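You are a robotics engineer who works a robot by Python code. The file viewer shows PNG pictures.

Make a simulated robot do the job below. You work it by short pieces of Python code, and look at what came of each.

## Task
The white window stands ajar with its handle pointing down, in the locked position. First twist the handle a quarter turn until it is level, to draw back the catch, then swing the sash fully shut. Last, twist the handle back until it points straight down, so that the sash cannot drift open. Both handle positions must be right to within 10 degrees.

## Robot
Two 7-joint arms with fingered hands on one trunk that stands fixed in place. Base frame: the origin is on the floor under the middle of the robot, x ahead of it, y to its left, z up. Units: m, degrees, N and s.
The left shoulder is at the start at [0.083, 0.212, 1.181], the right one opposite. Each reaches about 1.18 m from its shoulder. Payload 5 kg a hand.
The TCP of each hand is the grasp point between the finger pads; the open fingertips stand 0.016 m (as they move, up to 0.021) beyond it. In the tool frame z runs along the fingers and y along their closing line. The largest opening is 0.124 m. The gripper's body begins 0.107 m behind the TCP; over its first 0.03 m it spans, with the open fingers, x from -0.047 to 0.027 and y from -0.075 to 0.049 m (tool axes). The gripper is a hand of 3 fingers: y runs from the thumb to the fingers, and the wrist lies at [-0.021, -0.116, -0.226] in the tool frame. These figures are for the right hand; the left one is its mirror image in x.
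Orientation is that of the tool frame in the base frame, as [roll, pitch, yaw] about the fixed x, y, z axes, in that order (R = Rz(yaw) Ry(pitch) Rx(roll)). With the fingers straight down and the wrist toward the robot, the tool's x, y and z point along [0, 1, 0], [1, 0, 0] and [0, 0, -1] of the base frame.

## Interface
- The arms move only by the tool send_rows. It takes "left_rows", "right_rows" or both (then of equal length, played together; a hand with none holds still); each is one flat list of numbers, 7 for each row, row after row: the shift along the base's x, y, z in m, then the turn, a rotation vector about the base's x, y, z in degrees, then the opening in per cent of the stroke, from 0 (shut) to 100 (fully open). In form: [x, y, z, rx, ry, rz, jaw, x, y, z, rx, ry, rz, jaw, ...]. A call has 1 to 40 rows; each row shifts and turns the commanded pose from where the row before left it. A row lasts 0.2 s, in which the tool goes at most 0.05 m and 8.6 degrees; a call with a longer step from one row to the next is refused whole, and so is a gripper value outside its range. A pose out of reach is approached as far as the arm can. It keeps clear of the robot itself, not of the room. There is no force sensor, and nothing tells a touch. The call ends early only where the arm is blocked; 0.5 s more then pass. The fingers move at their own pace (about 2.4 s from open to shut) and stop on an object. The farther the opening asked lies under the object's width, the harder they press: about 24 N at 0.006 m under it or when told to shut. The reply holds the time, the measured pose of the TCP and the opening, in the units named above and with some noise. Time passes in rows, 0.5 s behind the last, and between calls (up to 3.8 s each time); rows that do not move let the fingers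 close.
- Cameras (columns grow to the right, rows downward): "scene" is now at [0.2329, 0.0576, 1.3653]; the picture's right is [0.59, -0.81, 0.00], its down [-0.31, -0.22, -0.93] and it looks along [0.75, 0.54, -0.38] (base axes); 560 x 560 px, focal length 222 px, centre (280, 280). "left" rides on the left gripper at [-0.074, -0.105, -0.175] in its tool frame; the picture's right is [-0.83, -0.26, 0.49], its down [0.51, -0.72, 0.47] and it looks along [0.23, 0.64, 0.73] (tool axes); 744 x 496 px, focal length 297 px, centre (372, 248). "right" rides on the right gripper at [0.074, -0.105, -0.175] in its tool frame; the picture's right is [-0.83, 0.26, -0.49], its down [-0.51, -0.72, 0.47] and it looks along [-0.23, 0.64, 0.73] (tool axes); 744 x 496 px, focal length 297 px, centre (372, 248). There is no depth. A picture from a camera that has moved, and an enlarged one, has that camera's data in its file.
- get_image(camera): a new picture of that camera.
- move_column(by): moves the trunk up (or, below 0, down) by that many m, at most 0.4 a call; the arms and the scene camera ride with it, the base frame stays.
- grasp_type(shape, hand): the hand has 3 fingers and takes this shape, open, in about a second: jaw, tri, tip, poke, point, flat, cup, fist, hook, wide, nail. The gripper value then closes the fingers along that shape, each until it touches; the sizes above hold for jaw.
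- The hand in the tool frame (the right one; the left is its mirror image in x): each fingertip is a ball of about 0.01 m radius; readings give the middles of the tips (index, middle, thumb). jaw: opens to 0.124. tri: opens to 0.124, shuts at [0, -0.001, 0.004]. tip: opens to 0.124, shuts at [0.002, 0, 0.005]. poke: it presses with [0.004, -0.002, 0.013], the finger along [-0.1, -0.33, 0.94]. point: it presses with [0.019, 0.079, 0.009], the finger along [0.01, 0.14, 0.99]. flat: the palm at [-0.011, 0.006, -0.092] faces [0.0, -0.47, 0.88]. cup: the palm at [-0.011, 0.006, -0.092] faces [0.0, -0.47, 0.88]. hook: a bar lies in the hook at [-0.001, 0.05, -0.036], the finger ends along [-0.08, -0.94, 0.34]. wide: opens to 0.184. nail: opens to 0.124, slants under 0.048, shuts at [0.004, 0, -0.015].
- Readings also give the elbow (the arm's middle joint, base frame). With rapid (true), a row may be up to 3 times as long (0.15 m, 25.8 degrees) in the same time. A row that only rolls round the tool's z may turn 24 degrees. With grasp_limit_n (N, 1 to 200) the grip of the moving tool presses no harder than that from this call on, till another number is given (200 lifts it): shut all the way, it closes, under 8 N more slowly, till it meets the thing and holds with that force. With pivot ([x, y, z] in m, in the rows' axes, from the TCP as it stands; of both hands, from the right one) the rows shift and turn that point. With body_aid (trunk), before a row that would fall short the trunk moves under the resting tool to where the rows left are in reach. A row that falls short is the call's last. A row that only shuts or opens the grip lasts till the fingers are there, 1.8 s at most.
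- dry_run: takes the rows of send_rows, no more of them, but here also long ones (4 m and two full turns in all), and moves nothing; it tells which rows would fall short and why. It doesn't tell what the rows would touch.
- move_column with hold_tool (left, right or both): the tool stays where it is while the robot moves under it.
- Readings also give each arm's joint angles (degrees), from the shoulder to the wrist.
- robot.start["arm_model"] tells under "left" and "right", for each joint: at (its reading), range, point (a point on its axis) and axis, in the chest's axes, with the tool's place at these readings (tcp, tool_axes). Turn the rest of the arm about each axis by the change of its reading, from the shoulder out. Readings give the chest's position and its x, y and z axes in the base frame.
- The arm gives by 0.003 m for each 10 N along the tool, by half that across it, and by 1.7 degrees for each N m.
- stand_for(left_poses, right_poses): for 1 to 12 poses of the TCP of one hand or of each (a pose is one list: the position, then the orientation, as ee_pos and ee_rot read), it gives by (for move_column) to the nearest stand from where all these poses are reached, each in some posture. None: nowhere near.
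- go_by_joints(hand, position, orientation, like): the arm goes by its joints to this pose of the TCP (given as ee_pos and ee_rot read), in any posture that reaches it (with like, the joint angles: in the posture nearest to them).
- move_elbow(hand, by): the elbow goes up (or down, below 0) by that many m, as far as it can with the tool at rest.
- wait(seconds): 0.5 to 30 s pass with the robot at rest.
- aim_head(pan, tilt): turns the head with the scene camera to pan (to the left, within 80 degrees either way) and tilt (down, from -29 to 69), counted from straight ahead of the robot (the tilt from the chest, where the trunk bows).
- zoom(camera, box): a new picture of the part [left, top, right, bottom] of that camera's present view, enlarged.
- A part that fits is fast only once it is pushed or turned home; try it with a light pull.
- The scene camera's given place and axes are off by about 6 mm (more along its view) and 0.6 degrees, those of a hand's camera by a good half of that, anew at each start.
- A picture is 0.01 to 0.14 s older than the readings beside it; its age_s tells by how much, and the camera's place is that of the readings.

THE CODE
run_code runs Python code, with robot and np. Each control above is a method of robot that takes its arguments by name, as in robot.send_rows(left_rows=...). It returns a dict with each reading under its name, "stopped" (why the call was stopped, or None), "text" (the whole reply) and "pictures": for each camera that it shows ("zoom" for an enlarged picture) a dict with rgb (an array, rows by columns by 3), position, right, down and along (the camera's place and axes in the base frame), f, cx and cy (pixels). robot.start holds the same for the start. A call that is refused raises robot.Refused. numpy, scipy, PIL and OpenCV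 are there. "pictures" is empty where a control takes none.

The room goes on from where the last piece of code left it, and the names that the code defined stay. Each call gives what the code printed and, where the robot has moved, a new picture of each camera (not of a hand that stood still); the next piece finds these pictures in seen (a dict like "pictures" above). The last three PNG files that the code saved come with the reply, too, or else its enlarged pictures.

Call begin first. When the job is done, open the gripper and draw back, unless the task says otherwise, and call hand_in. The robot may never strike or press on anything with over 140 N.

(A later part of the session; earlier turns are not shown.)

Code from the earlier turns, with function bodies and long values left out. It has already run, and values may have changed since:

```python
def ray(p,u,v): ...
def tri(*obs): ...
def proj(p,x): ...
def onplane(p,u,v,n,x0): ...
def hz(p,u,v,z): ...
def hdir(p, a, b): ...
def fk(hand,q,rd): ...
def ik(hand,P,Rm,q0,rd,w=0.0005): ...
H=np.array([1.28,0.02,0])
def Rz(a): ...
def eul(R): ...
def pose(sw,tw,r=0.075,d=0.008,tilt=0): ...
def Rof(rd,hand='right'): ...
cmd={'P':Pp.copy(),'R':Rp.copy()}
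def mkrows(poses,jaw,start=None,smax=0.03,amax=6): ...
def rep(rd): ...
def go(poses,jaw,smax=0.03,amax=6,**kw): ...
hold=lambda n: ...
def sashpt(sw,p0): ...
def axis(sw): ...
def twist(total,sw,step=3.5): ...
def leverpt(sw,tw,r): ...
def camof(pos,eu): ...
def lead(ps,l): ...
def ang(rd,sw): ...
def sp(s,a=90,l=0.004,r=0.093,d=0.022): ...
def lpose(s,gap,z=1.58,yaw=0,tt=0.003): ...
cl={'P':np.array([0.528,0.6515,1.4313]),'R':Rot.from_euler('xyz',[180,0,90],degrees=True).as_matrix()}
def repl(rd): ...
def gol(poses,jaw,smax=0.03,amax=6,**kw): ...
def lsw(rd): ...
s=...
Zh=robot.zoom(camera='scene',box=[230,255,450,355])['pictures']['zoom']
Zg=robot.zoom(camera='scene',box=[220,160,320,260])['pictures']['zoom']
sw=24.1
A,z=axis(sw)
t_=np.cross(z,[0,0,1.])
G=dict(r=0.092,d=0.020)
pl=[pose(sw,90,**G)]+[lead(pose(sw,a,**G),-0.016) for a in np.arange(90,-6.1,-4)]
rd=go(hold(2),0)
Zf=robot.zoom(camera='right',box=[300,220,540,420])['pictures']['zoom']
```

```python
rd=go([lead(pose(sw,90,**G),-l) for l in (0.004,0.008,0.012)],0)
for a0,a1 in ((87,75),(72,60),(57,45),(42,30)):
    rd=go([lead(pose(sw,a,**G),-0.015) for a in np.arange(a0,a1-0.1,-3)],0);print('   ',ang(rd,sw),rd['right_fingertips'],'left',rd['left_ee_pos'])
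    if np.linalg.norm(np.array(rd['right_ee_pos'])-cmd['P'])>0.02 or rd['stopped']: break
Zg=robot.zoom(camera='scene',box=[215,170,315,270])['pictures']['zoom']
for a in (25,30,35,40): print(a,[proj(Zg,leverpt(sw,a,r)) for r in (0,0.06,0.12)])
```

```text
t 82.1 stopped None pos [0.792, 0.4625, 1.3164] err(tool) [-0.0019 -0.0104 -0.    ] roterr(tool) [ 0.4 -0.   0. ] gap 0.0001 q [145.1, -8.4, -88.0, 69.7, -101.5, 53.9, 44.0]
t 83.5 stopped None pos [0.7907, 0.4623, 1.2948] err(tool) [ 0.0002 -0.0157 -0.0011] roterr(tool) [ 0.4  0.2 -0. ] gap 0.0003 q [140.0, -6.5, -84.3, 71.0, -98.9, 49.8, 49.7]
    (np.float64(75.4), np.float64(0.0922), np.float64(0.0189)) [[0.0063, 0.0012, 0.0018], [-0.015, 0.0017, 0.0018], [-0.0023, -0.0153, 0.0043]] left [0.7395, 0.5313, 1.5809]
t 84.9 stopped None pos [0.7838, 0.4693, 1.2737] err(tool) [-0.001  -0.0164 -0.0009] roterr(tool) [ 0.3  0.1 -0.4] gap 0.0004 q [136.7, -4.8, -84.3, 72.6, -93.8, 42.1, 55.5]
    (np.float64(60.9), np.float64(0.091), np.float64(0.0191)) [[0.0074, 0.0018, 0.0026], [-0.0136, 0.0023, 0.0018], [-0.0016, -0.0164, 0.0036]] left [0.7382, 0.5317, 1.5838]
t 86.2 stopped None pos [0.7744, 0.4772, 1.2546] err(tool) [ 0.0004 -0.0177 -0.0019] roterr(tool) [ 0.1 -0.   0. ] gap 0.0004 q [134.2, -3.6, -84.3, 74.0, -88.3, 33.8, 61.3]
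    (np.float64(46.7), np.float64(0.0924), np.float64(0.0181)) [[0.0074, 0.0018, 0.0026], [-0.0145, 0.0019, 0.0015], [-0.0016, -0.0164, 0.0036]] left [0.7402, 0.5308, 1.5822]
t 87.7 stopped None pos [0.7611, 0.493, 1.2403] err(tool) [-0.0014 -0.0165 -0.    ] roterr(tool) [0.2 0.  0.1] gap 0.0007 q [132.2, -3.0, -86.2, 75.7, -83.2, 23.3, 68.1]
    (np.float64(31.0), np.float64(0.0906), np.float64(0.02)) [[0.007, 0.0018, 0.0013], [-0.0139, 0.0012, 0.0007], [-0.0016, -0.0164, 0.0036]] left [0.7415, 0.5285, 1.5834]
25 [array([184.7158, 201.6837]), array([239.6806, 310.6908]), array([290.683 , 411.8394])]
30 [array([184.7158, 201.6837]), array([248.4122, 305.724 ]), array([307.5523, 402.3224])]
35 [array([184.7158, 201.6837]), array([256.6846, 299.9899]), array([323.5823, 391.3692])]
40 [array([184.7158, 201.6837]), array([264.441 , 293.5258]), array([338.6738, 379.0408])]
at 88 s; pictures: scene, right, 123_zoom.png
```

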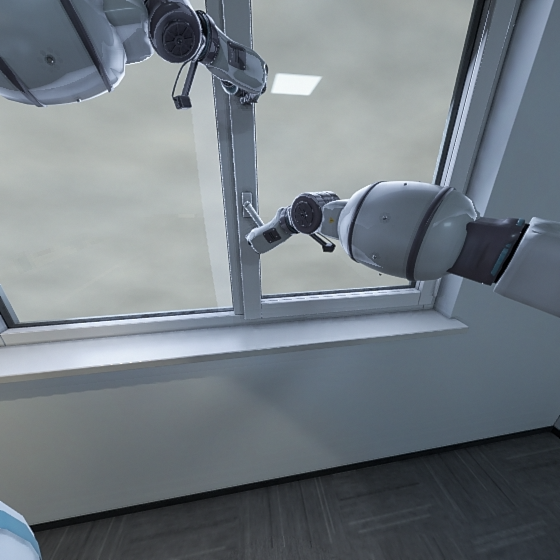

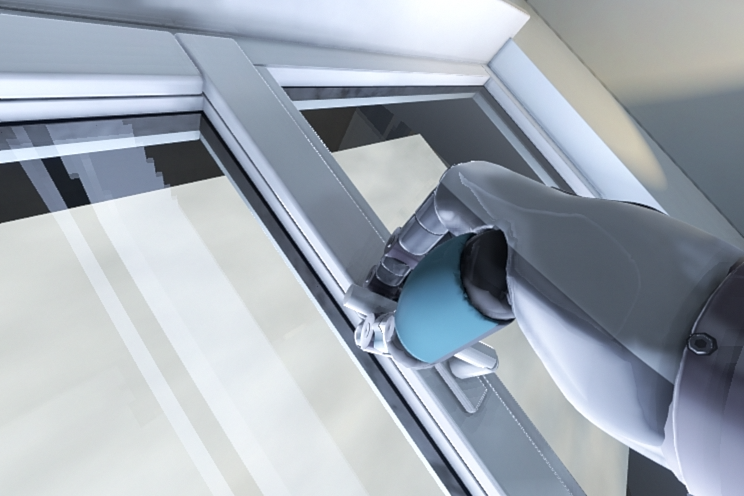

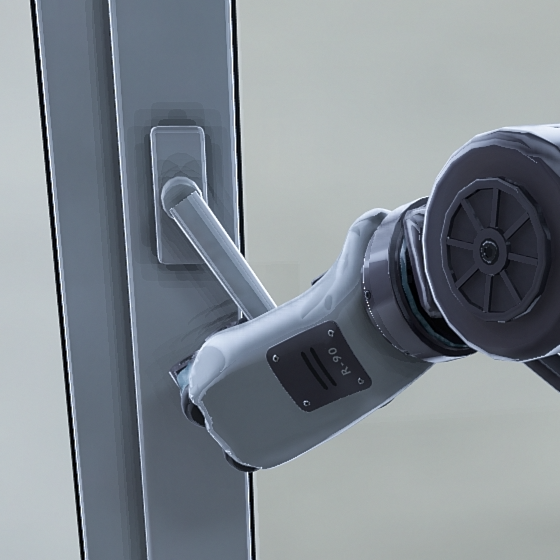

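```python
for a0,a1 in ((27.5,15),(12.5,2.5)):
    rd=go([lead(pose(sw,a,**G),-0.015) for a in np.arange(a0,a1-0.1,-2.5)],0);print('   ',ang(rd,sw),rd['right_fingertips'],'left',rd['left_ee_pos'])
    if np.linalg.norm(np.array(rd['right_ee_pos'])-cmd['P'])>0.022 or rd['stopped']: break
Zg=robot.zoom(camera='scene',box=[215,170,315,270])['pictures']['zoom']
for a in (0,5,10): print(a,[proj(Zg,leverpt(sw,a,r)) for r in (0,0.06,0.12)])
```

```text
t 89.4 stopped None pos [0.7475, 0.5085, 1.2306] err(tool) [-0.0008 -0.0176  0.0015] roterr(tool) [ 0.1 -0.4  0.3] gap 0.0007 q [126.9, -3.2, -83.9, 77.0, -83.3, 15.5, 75.2]
    (np.float64(16.6), np.float64(0.0912), np.float64(0.0215)) [[0.0073, 0.0, 0.0007], [-0.0139, 0.0012, 0.0007], [-0.0016, -0.0164, 0.0036]] left [0.7418, 0.5284, 1.5824]
t 90.9 stopped None pos [0.7295, 0.5223, 1.2272] err(tool) [-0.0011 -0.0146 -0.0013] roterr(tool) [ 0.1 -0.1  0.2] gap 0.0002 q [126.2, -3.5, -86.2, 78.5, -86.9, 5.9, 88.8]
    (np.float64(2.3), np.float64(0.0909), np.float64(0.0187)) [[0.0073, 0.0, 0.0007], [-0.0139, 0.0012, 0.0007], [-0.0017, -0.0168, 0.0044]] left [0.7419, 0.528, 1.5823]
0 [array([182.2576, 200.9799]), array([189.053 , 322.5577]), array([195.3892, 435.9186])]
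5 [array([182.2576, 200.9799]), array([199.165, 321.812]), array([214.8966, 434.2406])]
10 [array([182.2576, 200.9799]), array([209.1338, 320.1819]), array([234.1016, 430.9195])]
at 91 s; pictures: scene, right, 127_zoom.png
```

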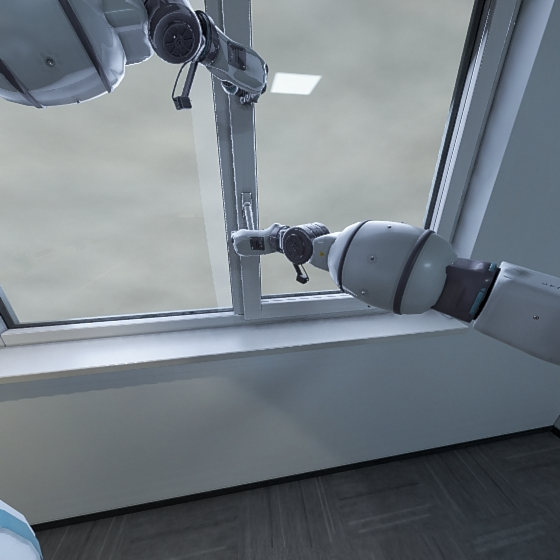

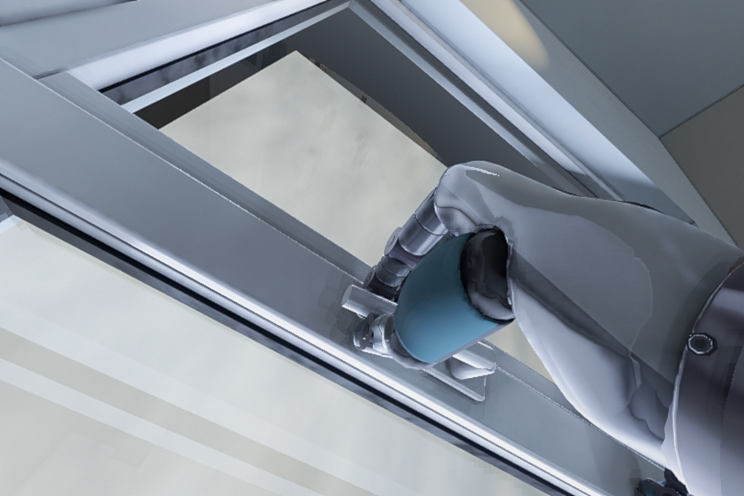

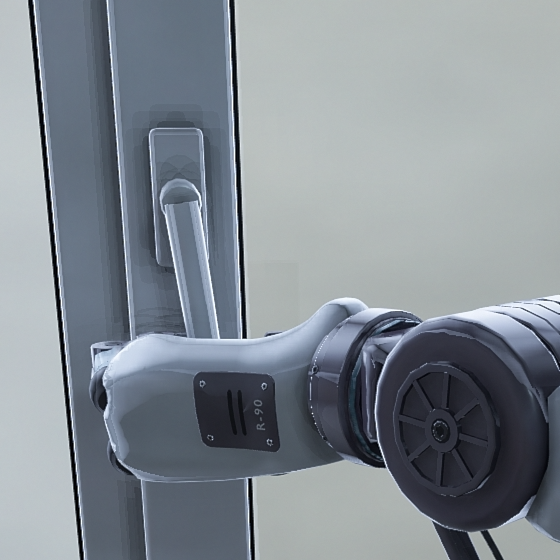

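```python
rd=go([lead(pose(sw,a,**G),-0.015) for a in (1,-0.5,-2,-3)],0);print('   ',ang(rd,sw),rd['right_fingertips'],'left',rd['left_ee_pos'])
Zg=robot.zoom(camera='scene',box=[215,170,315,270])['pictures']['zoom']
rd=go([lead(pose(sw,-2,**G),-0.008),lead(pose(sw,-1,**G),-0.002)],0);print('   ',ang(rd,sw),rd['right_fingertips'])
Zg=robot.zoom(camera='scene',box=[215,170,315,270])['pictures']['zoom']
for a in (0,5): print(a,[proj(Zg,leverpt(sw,a,r)) for r in (0,0.06,0.12)])
```

```text
t 91.9 stopped None pos [0.7306, 0.5243, 1.2277] err(tool) [-0.002  -0.0227  0.0009] roterr(tool) [0.4 0.1 0.1] gap 0.0002 q [126.8, -3.7, -89.1, 78.3, -104.0, 0.2, 111.7]
    (np.float64(1.9), np.float64(0.0903), np.float64(0.0209)) [[0.0073, 0.0, 0.0007], [-0.0139, 0.0012, 0.0007], [-0.0028, -0.0175, 0.0037]] left [0.7421, 0.5284, 1.5823]
t 92.7 stopped None pos [0.7331, 0.5216, 1.2281] err(tool) [-0.0022 -0.0102  0.0007] roterr(tool) [ 0.3 -0.2  0.4] gap 0.0002 q [129.8, -3.4, -92.6, 78.1, -102.8, -2.4, 112.7]
    (np.float64(4.2), np.float64(0.0901), np.float64(0.0207)) [[0.0072, 0.0019, 0.0024], [-0.015, 0.0019, 0.0019], [-0.0027, -0.012, 0.0042]]
0 [array([188.7691, 212.6971]), array([195.1303, 333.1763]), array([201.0646, 445.5684])]
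5 [array([188.7691, 212.6971]), array([205.1801, 332.4388]), array([220.4572, 443.9081])]
at 93 s; pictures: scene, right, 130_zoom.png, 132_zoom.png
```

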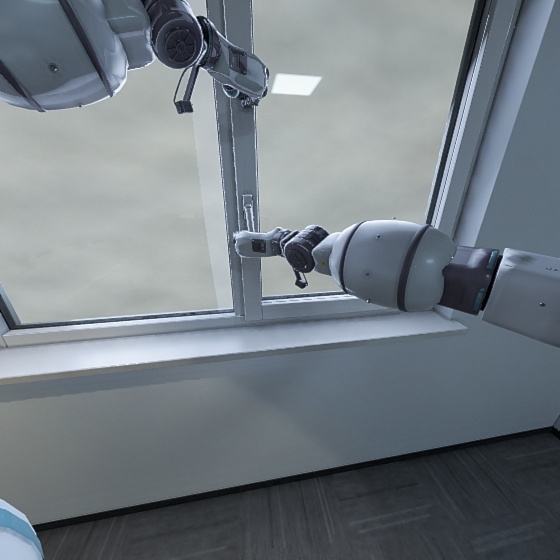

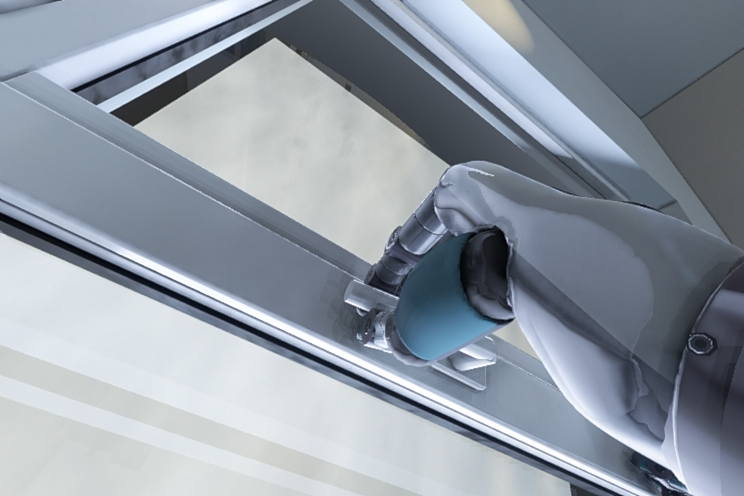

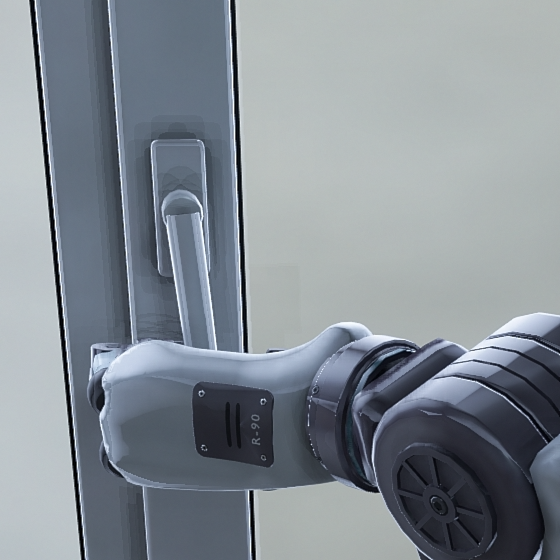

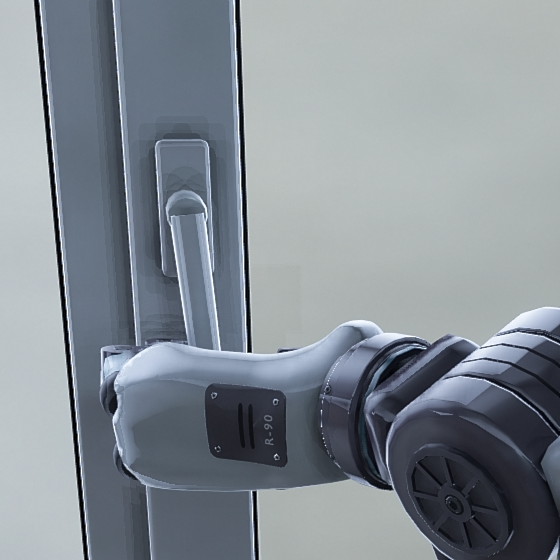

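```python
rd=go([pose(sw,2,**G),pose(sw,4,**G)],0);print('   ',ang(rd,sw),rd['right_fingertips'],rd['right_elbow'],rd['chest position'])
rd=robot.move_elbow(hand='right',by=-0.08);rep(rd);repl(rd);print(rd['right_elbow'],rd['chest position'])
```

```text
t 93.7 stopped None pos [0.7365, 0.5204, 1.2275] err(tool) [-0.001  -0.0036  0.0022] roterr(tool) [-0.1  0.2  0.4] gap 0.0 q [137.5, -4.0, -100.5, 77.5, -107.5, -6.3, 122.6]
    (np.float64(6.2), np.float64(0.091), np.float64(0.0222)) [[0.0066, 0.0047, 0.0026], [-0.0145, 0.0035, 0.0023], [-0.001, -0.0087, 0.0028]] [0.5387, -0.1395, 1.3003] [0.0651, -0.0019, 1.1882]
t 94.8 stopped None pos [0.7355, 0.521, 1.2263] err(tool) [ 0.0001 -0.0023  0.002 ] roterr(tool) [-0.1  0.   0.1] gap 0.0003 q [134.9, -3.6, -96.2, 77.4, -137.5, -2.9, 148.7]
L t 94.8 stopped None pos [0.7396, 0.5311, 1.5804] err(tool) [ 0.0004  0.0018 -0.0081] roterr [-0.3  0.2  0. ] gap 0.0001 q [30.3, 120.4, 32.1, 100.4, 64.2, -38.7, -32.6]
[0.5487, -0.1462, 1.2751] [0.0658, -0.001, 1.183]
at 95 s; pictures: scene, right
```

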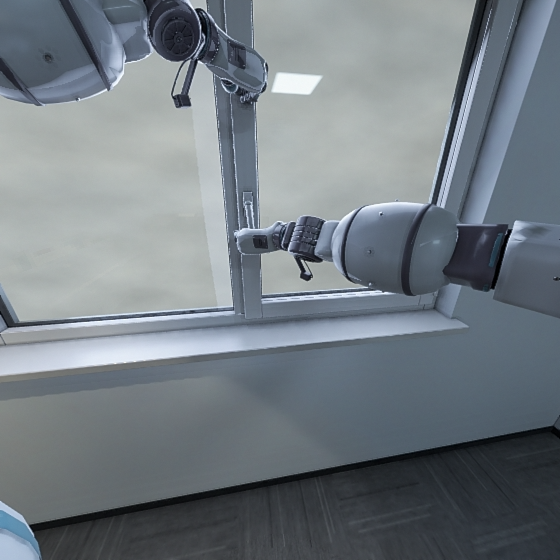

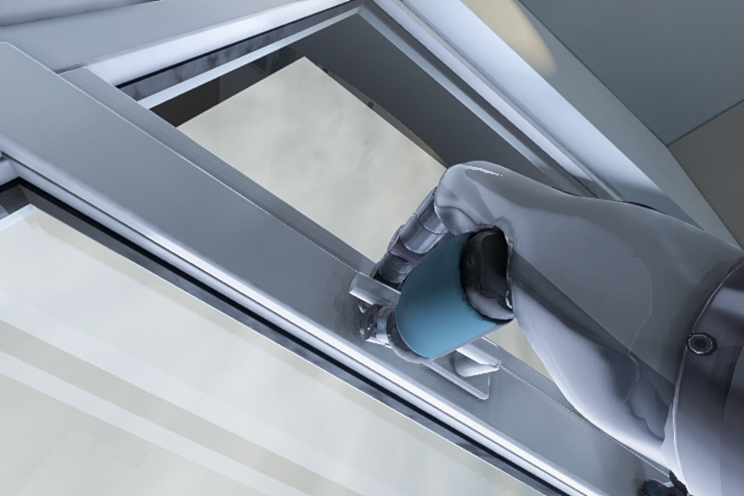

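```python
rd=robot.move_elbow(hand='right',by=0.10);rep(rd);print(rd['right_elbow'])
def slope():
    Z=robot.zoom(camera='scene',box=[225,185,275,235])['pictures']['zoom'];return Z
rd=go([lead(pose(sw,3,**G),-l) for l in (0.004,0.008,0.012,0.015)],0);print('   ',ang(rd,sw),rd['right_fingertips'][2],rd['left_ee_pos'])
for a in (1.3,-0.4,-2,-3.3):
    rd=go([lead(pose(sw,a,**G),-0.015)]*2,0);print('   ',a,ang(rd,sw),rd['right_fingertips'][2],rd['left_ee_pos'])
    if np.linalg.norm(np.array(rd['right_ee_pos'])-cmd['P'])>0.0215 or rd['stopped']: break
Zg=robot.zoom(camera='scene',box=[215,170,315,270])['pictures']['zoom']
```

```text
t 96.8 stopped None pos [0.7366, 0.5211, 1.2283] err(tool) [-0.0019 -0.0032  0.0028] roterr(tool) [ 0.1 -0.   0.3] gap 0.0003 q [149.4, -7.5, -114.7, 77.4, -85.8, -18.5, 115.9]
[0.5082, -0.1155, 1.3761]
t 98.1 stopped None pos [0.7334, 0.5237, 1.2269] err(tool) [-0.0007 -0.0156  0.0024] roterr(tool) [ 0.1 -0.  -0.1] gap 0.0003 q [143.7, -5.9, -107.5, 77.8, -88.4, -12.4, 111.4]
    (np.float64(3.4), np.float64(0.0913), np.float64(0.0224)) [-0.0019, -0.0138, 0.0041] [0.7411, 0.5305, 1.5804]
t 98.6 stopped None pos [0.733, 0.5249, 1.2276] err(tool) [-0.0015 -0.0172  0.003 ] roterr(tool) [ 0.3 -0.  -0.1] gap 0.0003 q [141.5, -5.3, -104.7, 78.0, -86.5, -10.8, 108.0]
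    1.3 (np.float64(2.7), np.float64(0.0905), np.float64(0.023)) [-0.0022, -0.015, 0.0035] [0.7426, 0.5289, 1.582]
t 99.4 stopped None pos [0.7309, 0.5258, 1.2262] err(tool) [-0.0002 -0.0178  0.0021] roterr(tool) [ 0.4 -0.2 -0.2] gap 0.0 q [139.0, -4.8, -102.2, 78.2, -84.8, -9.7, 104.6]
    -0.4 (np.float64(1.3), np.float64(0.0918), np.float64(0.0221)) [-0.0024, -0.0154, 0.0042] [0.7429, 0.5285, 1.5818]
t 100.0 stopped None pos [0.7284, 0.5269, 1.2277] err(tool) [-0.0017 -0.0177  0.0012] roterr(tool) [ 0.1 -0.2 -0.1] gap 0.0 q [137.1, -4.6, -100.3, 78.2, -85.0, -9.1, 103.8]
    -2 (np.float64(-0.3), np.float64(0.0903), np.float64(0.0212)) [-0.0024, -0.0154, 0.0042] [0.7429, 0.5285, 1.5818]
t 100.6 stopped None pos [0.7273, 0.5284, 1.2279] err(tool) [-0.0019 -0.0179  0.0015] roterr(tool) [ 0.3 -0.2  0.3] gap 0.0001 q [135.6, -4.5, -97.7, 78.3, -81.6, -7.8, 99.4]
    -3.3 (np.float64(-1.4), np.float64(0.0901), np.float64(0.0215)) [-0.0024, -0.0154, 0.0042] [0.7431, 0.5284, 1.5817]
at 101 s; pictures: scene, right, 143_zoom.png
```

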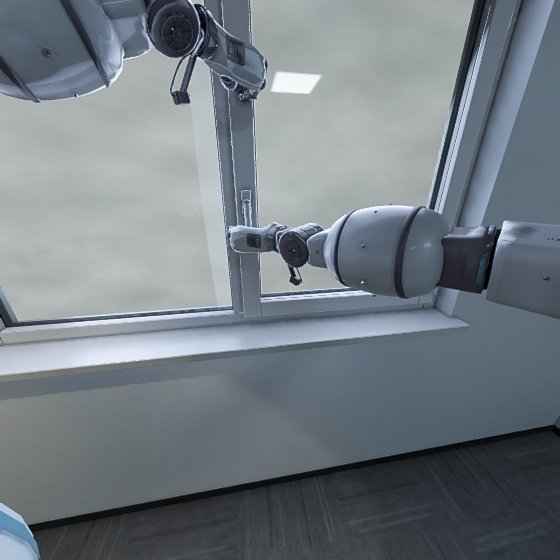

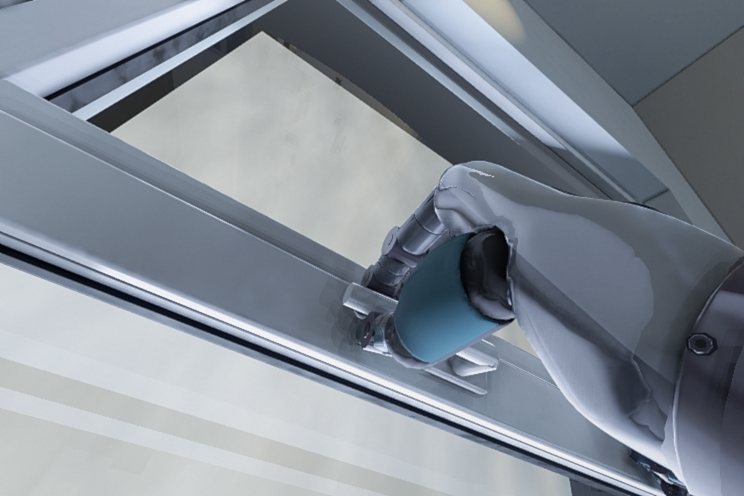

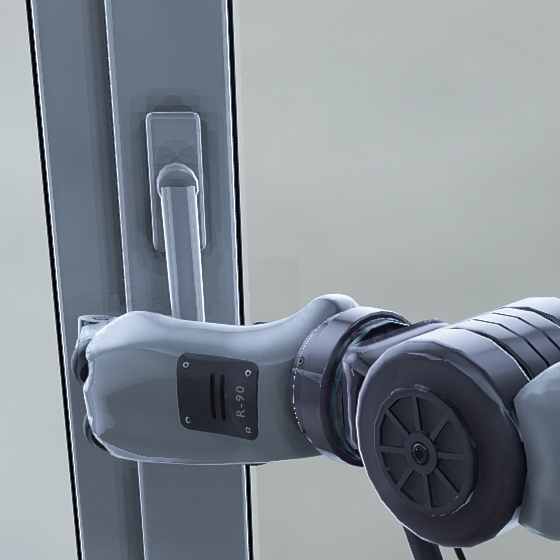

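```python
rd=go([lead(pose(sw,-1,**G),-0.01),lead(pose(sw,1,**G),-0.004),lead(pose(sw,1,**G),0.0)],0);print('   ',ang(rd,sw))
Za_=robot.zoom(camera='scene',box=[225,295,275,345])['pictures']['zoom']
rd=gol([lpose(24.3,0.004),lpose(24,0.01),lpose(24,0.06)],0,smax=0.008)
rd=robot.wait(seconds=1);rep(rd);print('   ',ang(rd,sw))
rd=go([lead(pose(sw,1,r=0.092,d=d),0) for d in (0.018,0.016,0.014,0.013)],0);print('   ',ang(rd,sw),rd['right_fingertips'])
Zb_=robot.zoom(camera='scene',box=[225,295,275,345])['pictures']['zoom']
rd=go([pose(sw,1,**G)],0,smax=0.004)
```

```text
t 102.4 stopped None pos [0.732, 0.5248, 1.229] err(tool) [-0.003  -0.002   0.0022] roterr(tool) [-0.1 -0.4  0.4] gap 0.0 q [123.9, -3.8, -83.1, 77.7, -81.9, 7.4, 82.0]
    (np.float64(2.3), np.float64(0.0891), np.float64(0.0222))
L t 105.1 stopped None pos [0.6999, 0.4899, 1.5777] err(tool) [-0.0023  0.0021  0.0011] roterr [-0.1 -0.3  0.1] gap 0.0001 q [34.4, 120.5, 32.6, 107.6, 62.5, -45.4, -27.5]
t 106.1 stopped None pos [0.7324, 0.5249, 1.227] err(tool) [-0.0009 -0.0022  0.0026] roterr(tool) [-0.1 -0.2  0.4] gap 0.0 q [125.1, -3.5, -83.8, 78.0, -81.9, 6.8, 83.0]
    (np.float64(2.4), np.float64(0.0911), np.float64(0.0226))
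t 107.1 stopped None pos [0.7328, 0.5237, 1.2277] err(tool) [-0.0016 -0.0034  0.009 ] roterr(tool) [-0.1 -0.2  0.3] gap 0.0 q [125.1, -3.1, -85.3, 78.7, -83.1, 5.3, 85.0]
    (np.float64(3.1), np.float64(0.0904), np.float64(0.022)) [[0.0055, 0.0064, 0.0037], [-0.0152, 0.0023, 0.002], [-0.0018, -0.0079, 0.0028]]
t 107.8 stopped None pos [0.7333, 0.5241, 1.228] err(tool) [-0.0019 -0.0034  0.0026] roterr(tool) [-0.3 -0.2  0.3] gap 0.0 q [123.5, -3.5, -83.4, 78.1, -82.2, 7.0, 82.2]
at 108 s; pictures: scene, right, left, 146_zoom.png, 150_zoom.png
```

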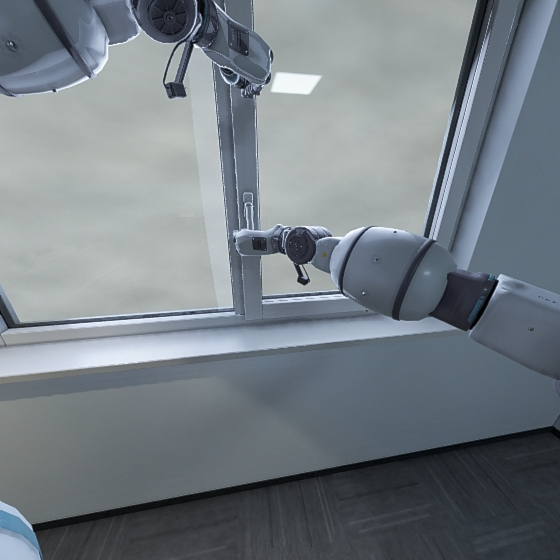

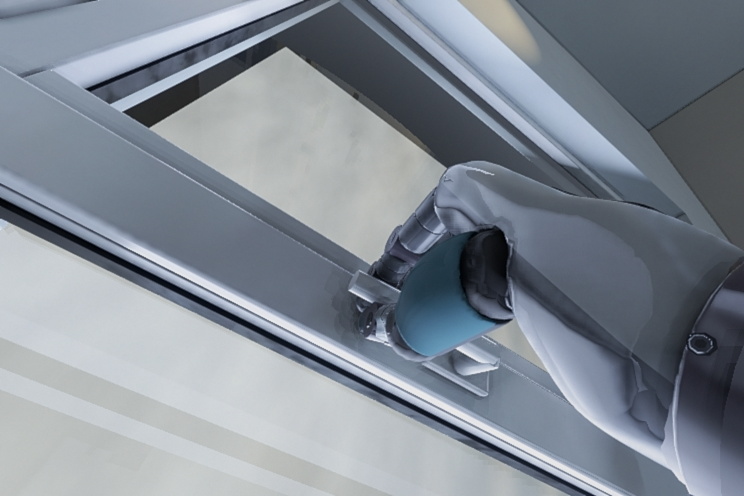

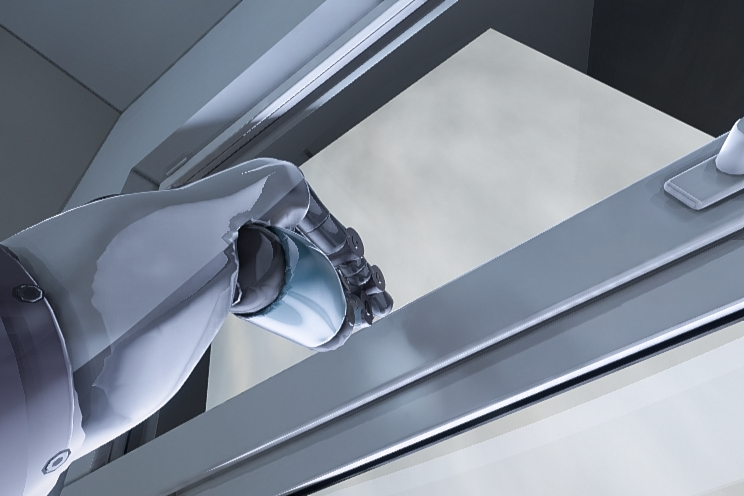

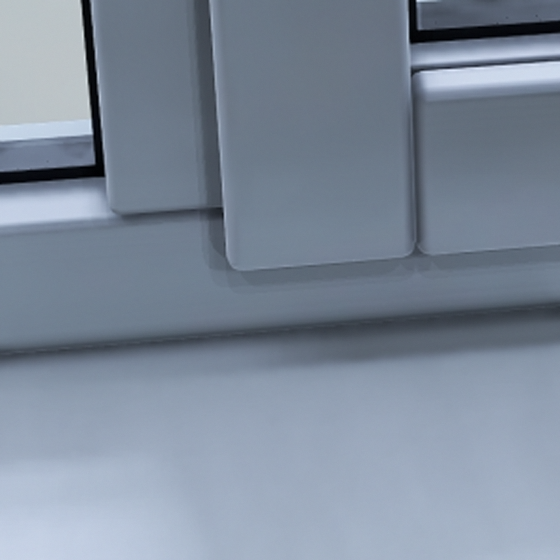

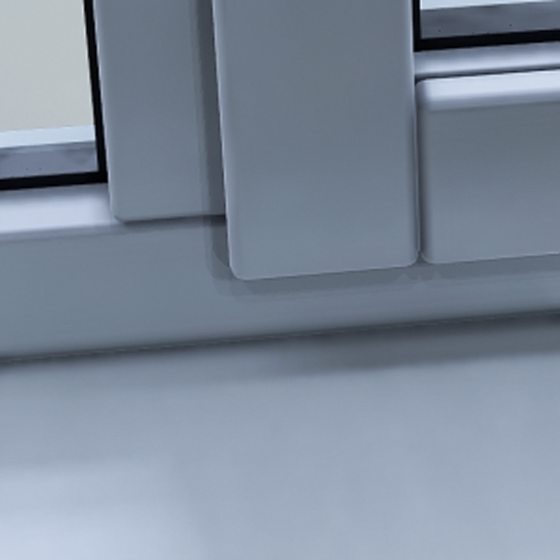

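```python
rd=go([pose(sw,2,**G)]+[pose(sw,2,**G)]*1,55)
rd=go(hold(1),55)
print(rd['right_finger_gap'])
Pq,Rq=pose(sw,2,r=0.092,d=-0.10)
pl=[(Pq,Rq),(Pq+np.array([0.05,-0.13,-0.02]),Rq)]
dr=robot.dry_run(right_rows=mkrows(pl,55,smax=0.015))['text'];print(dr)
rd=go(pl[:1],55,smax=0.012)
if 'every row' in dr: rd=go(pl[1:],100,smax=0.02)
Pl,Rl=lpose(24,0.14)
rd=gol([(Pl,Rl),(Pl+np.array([-0.08,0.07,0]),Rl)],0,smax=0.02)
rd=gol([(cl['P'],cl['R'])]*2,100)
rd=robot.wait(seconds=3);rep(rd);repl(rd)
Zg=robot.zoom(camera='scene',box=[205,175,295,265])['pictures']['zoom']
Zh=robot.zoom(camera='scene',box=[225,170,455,400])['pictures']['zoom']
for a in (0,5): print(a,[proj(Zg,leverpt(sw,a,r)) for r in (0,0.12)])
```

```text
t 108.6 stopped None pos [0.7302, 0.5232, 1.2262] err(tool) [-0.0001 -0.0002 -0.0002] roterr(tool) [-0.2 -0.1  0.1] gap 0.0027 q [125.0, -3.3, -85.1, 78.4, -82.9, 6.6, 83.8]
t 109.5 stopped None pos [0.7292, 0.5223, 1.2261] err(tool) [-0.     -0.0001 -0.0015] roterr(tool) [-0.1  0.  -0.2] gap 0.0576 q [125.2, -3.2, -85.4, 78.6, -83.1, 6.4, 84.2]
0.0576
every row is in reach
right fingertips at the last pose, as now bent (base frame): [[0.67, 0.341, 1.196], [0.669, 0.342, 1.219], [0.731, 0.28, 1.207]]
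t 112.1 stopped None pos [0.6468, 0.4372, 1.223] err(tool) [ 0.0031 -0.0011  0.    ] roterr(tool) [-0.1  0.  -0.2] gap 0.0662 q [150.4, 4.5, -111.5, 101.3, -53.7, -21.0, 79.6]
t 114.1 stopped None pos [0.6961, 0.3082, 1.2065] err(tool) [-0.0004 -0.      0.0002] roterr(tool) [-0.2  0.1 -0.2] gap 0.1186 q [135.6, 22.6, -99.8, 106.7, -82.1, -6.3, 91.9]
L t 116.6 stopped None pos [0.5628, 0.5047, 1.578] err(tool) [-0.002   0.0001  0.0017] roterr [-0.1 -0.1  0. ] gap 0.0001 q [53.9, 108.0, 29.6, 119.0, 69.2, -59.4, -38.2]
L t 121.9 stopped None pos [0.5627, 0.5048, 1.5781] err(tool) [-0.0019 -0.0001  0.0017] roterr [-0.1 -0.  -0. ] gap 0.1179 q [53.8, 108.1, 29.6, 119.0, 69.1, -59.4, -38.1]
t 125.1 stopped None pos [0.6964, 0.307, 1.2048] err(tool) [ 0.0013 -0.001  -0.0004] roterr(tool) [-0.1  0.1 -0.2] gap 0.1186 q [135.5, 22.6, -99.8, 106.6, -82.0, -6.4, 91.8]
L t 125.1 stopped None pos [0.5627, 0.5048, 1.5781] err(tool) [-0.0019 -0.0001  0.0017] roterr [-0.1 -0.  -0. ] gap 0.1179 q [53.8, 108.1, 29.6, 119.0, 69.1, -59.4, -38.1]
0 [array([276.7672, 197.7424]), array([289.6042, 458.0714])]
5 [array([276.7672, 197.7424]), array([311.2373, 456.278 ])]
at 126 s; pictures: scene, right, left, 161_zoom.png, 162_zoom.png
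```

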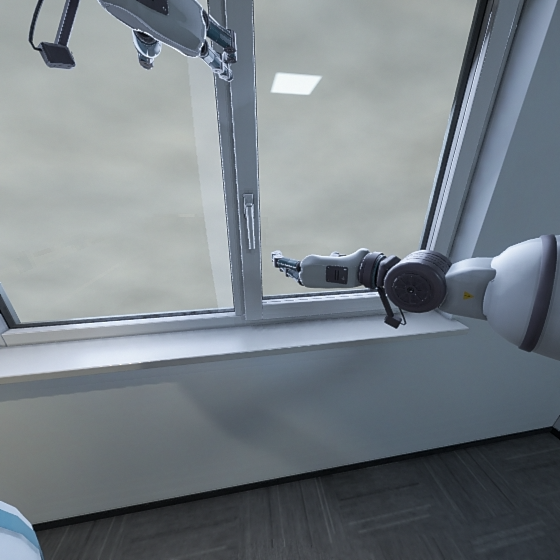

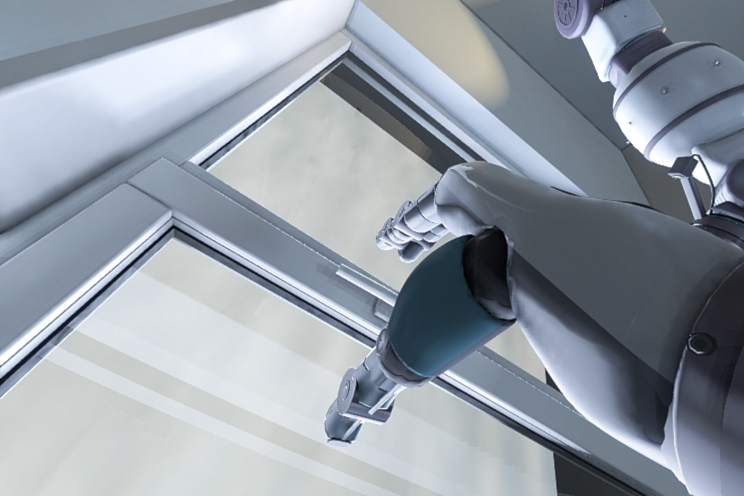

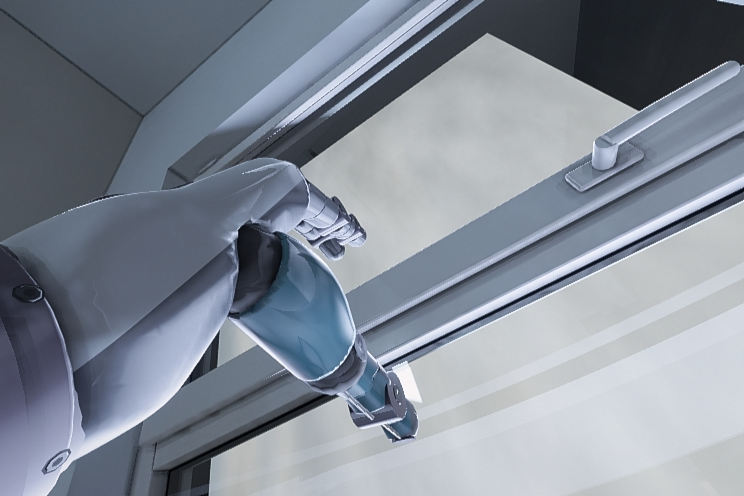

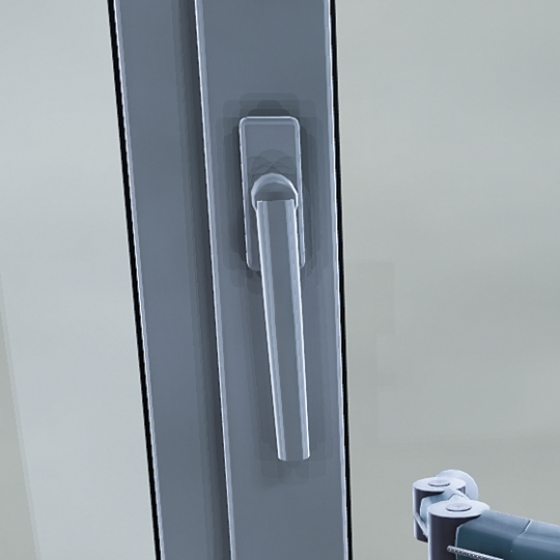

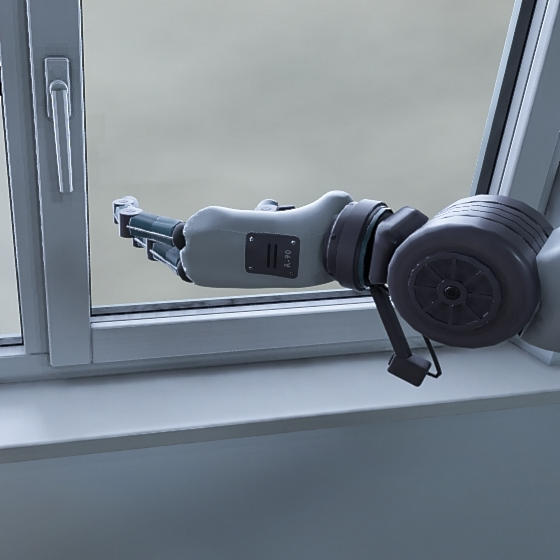

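Request:
hand_in()

```text
Handed in.
```

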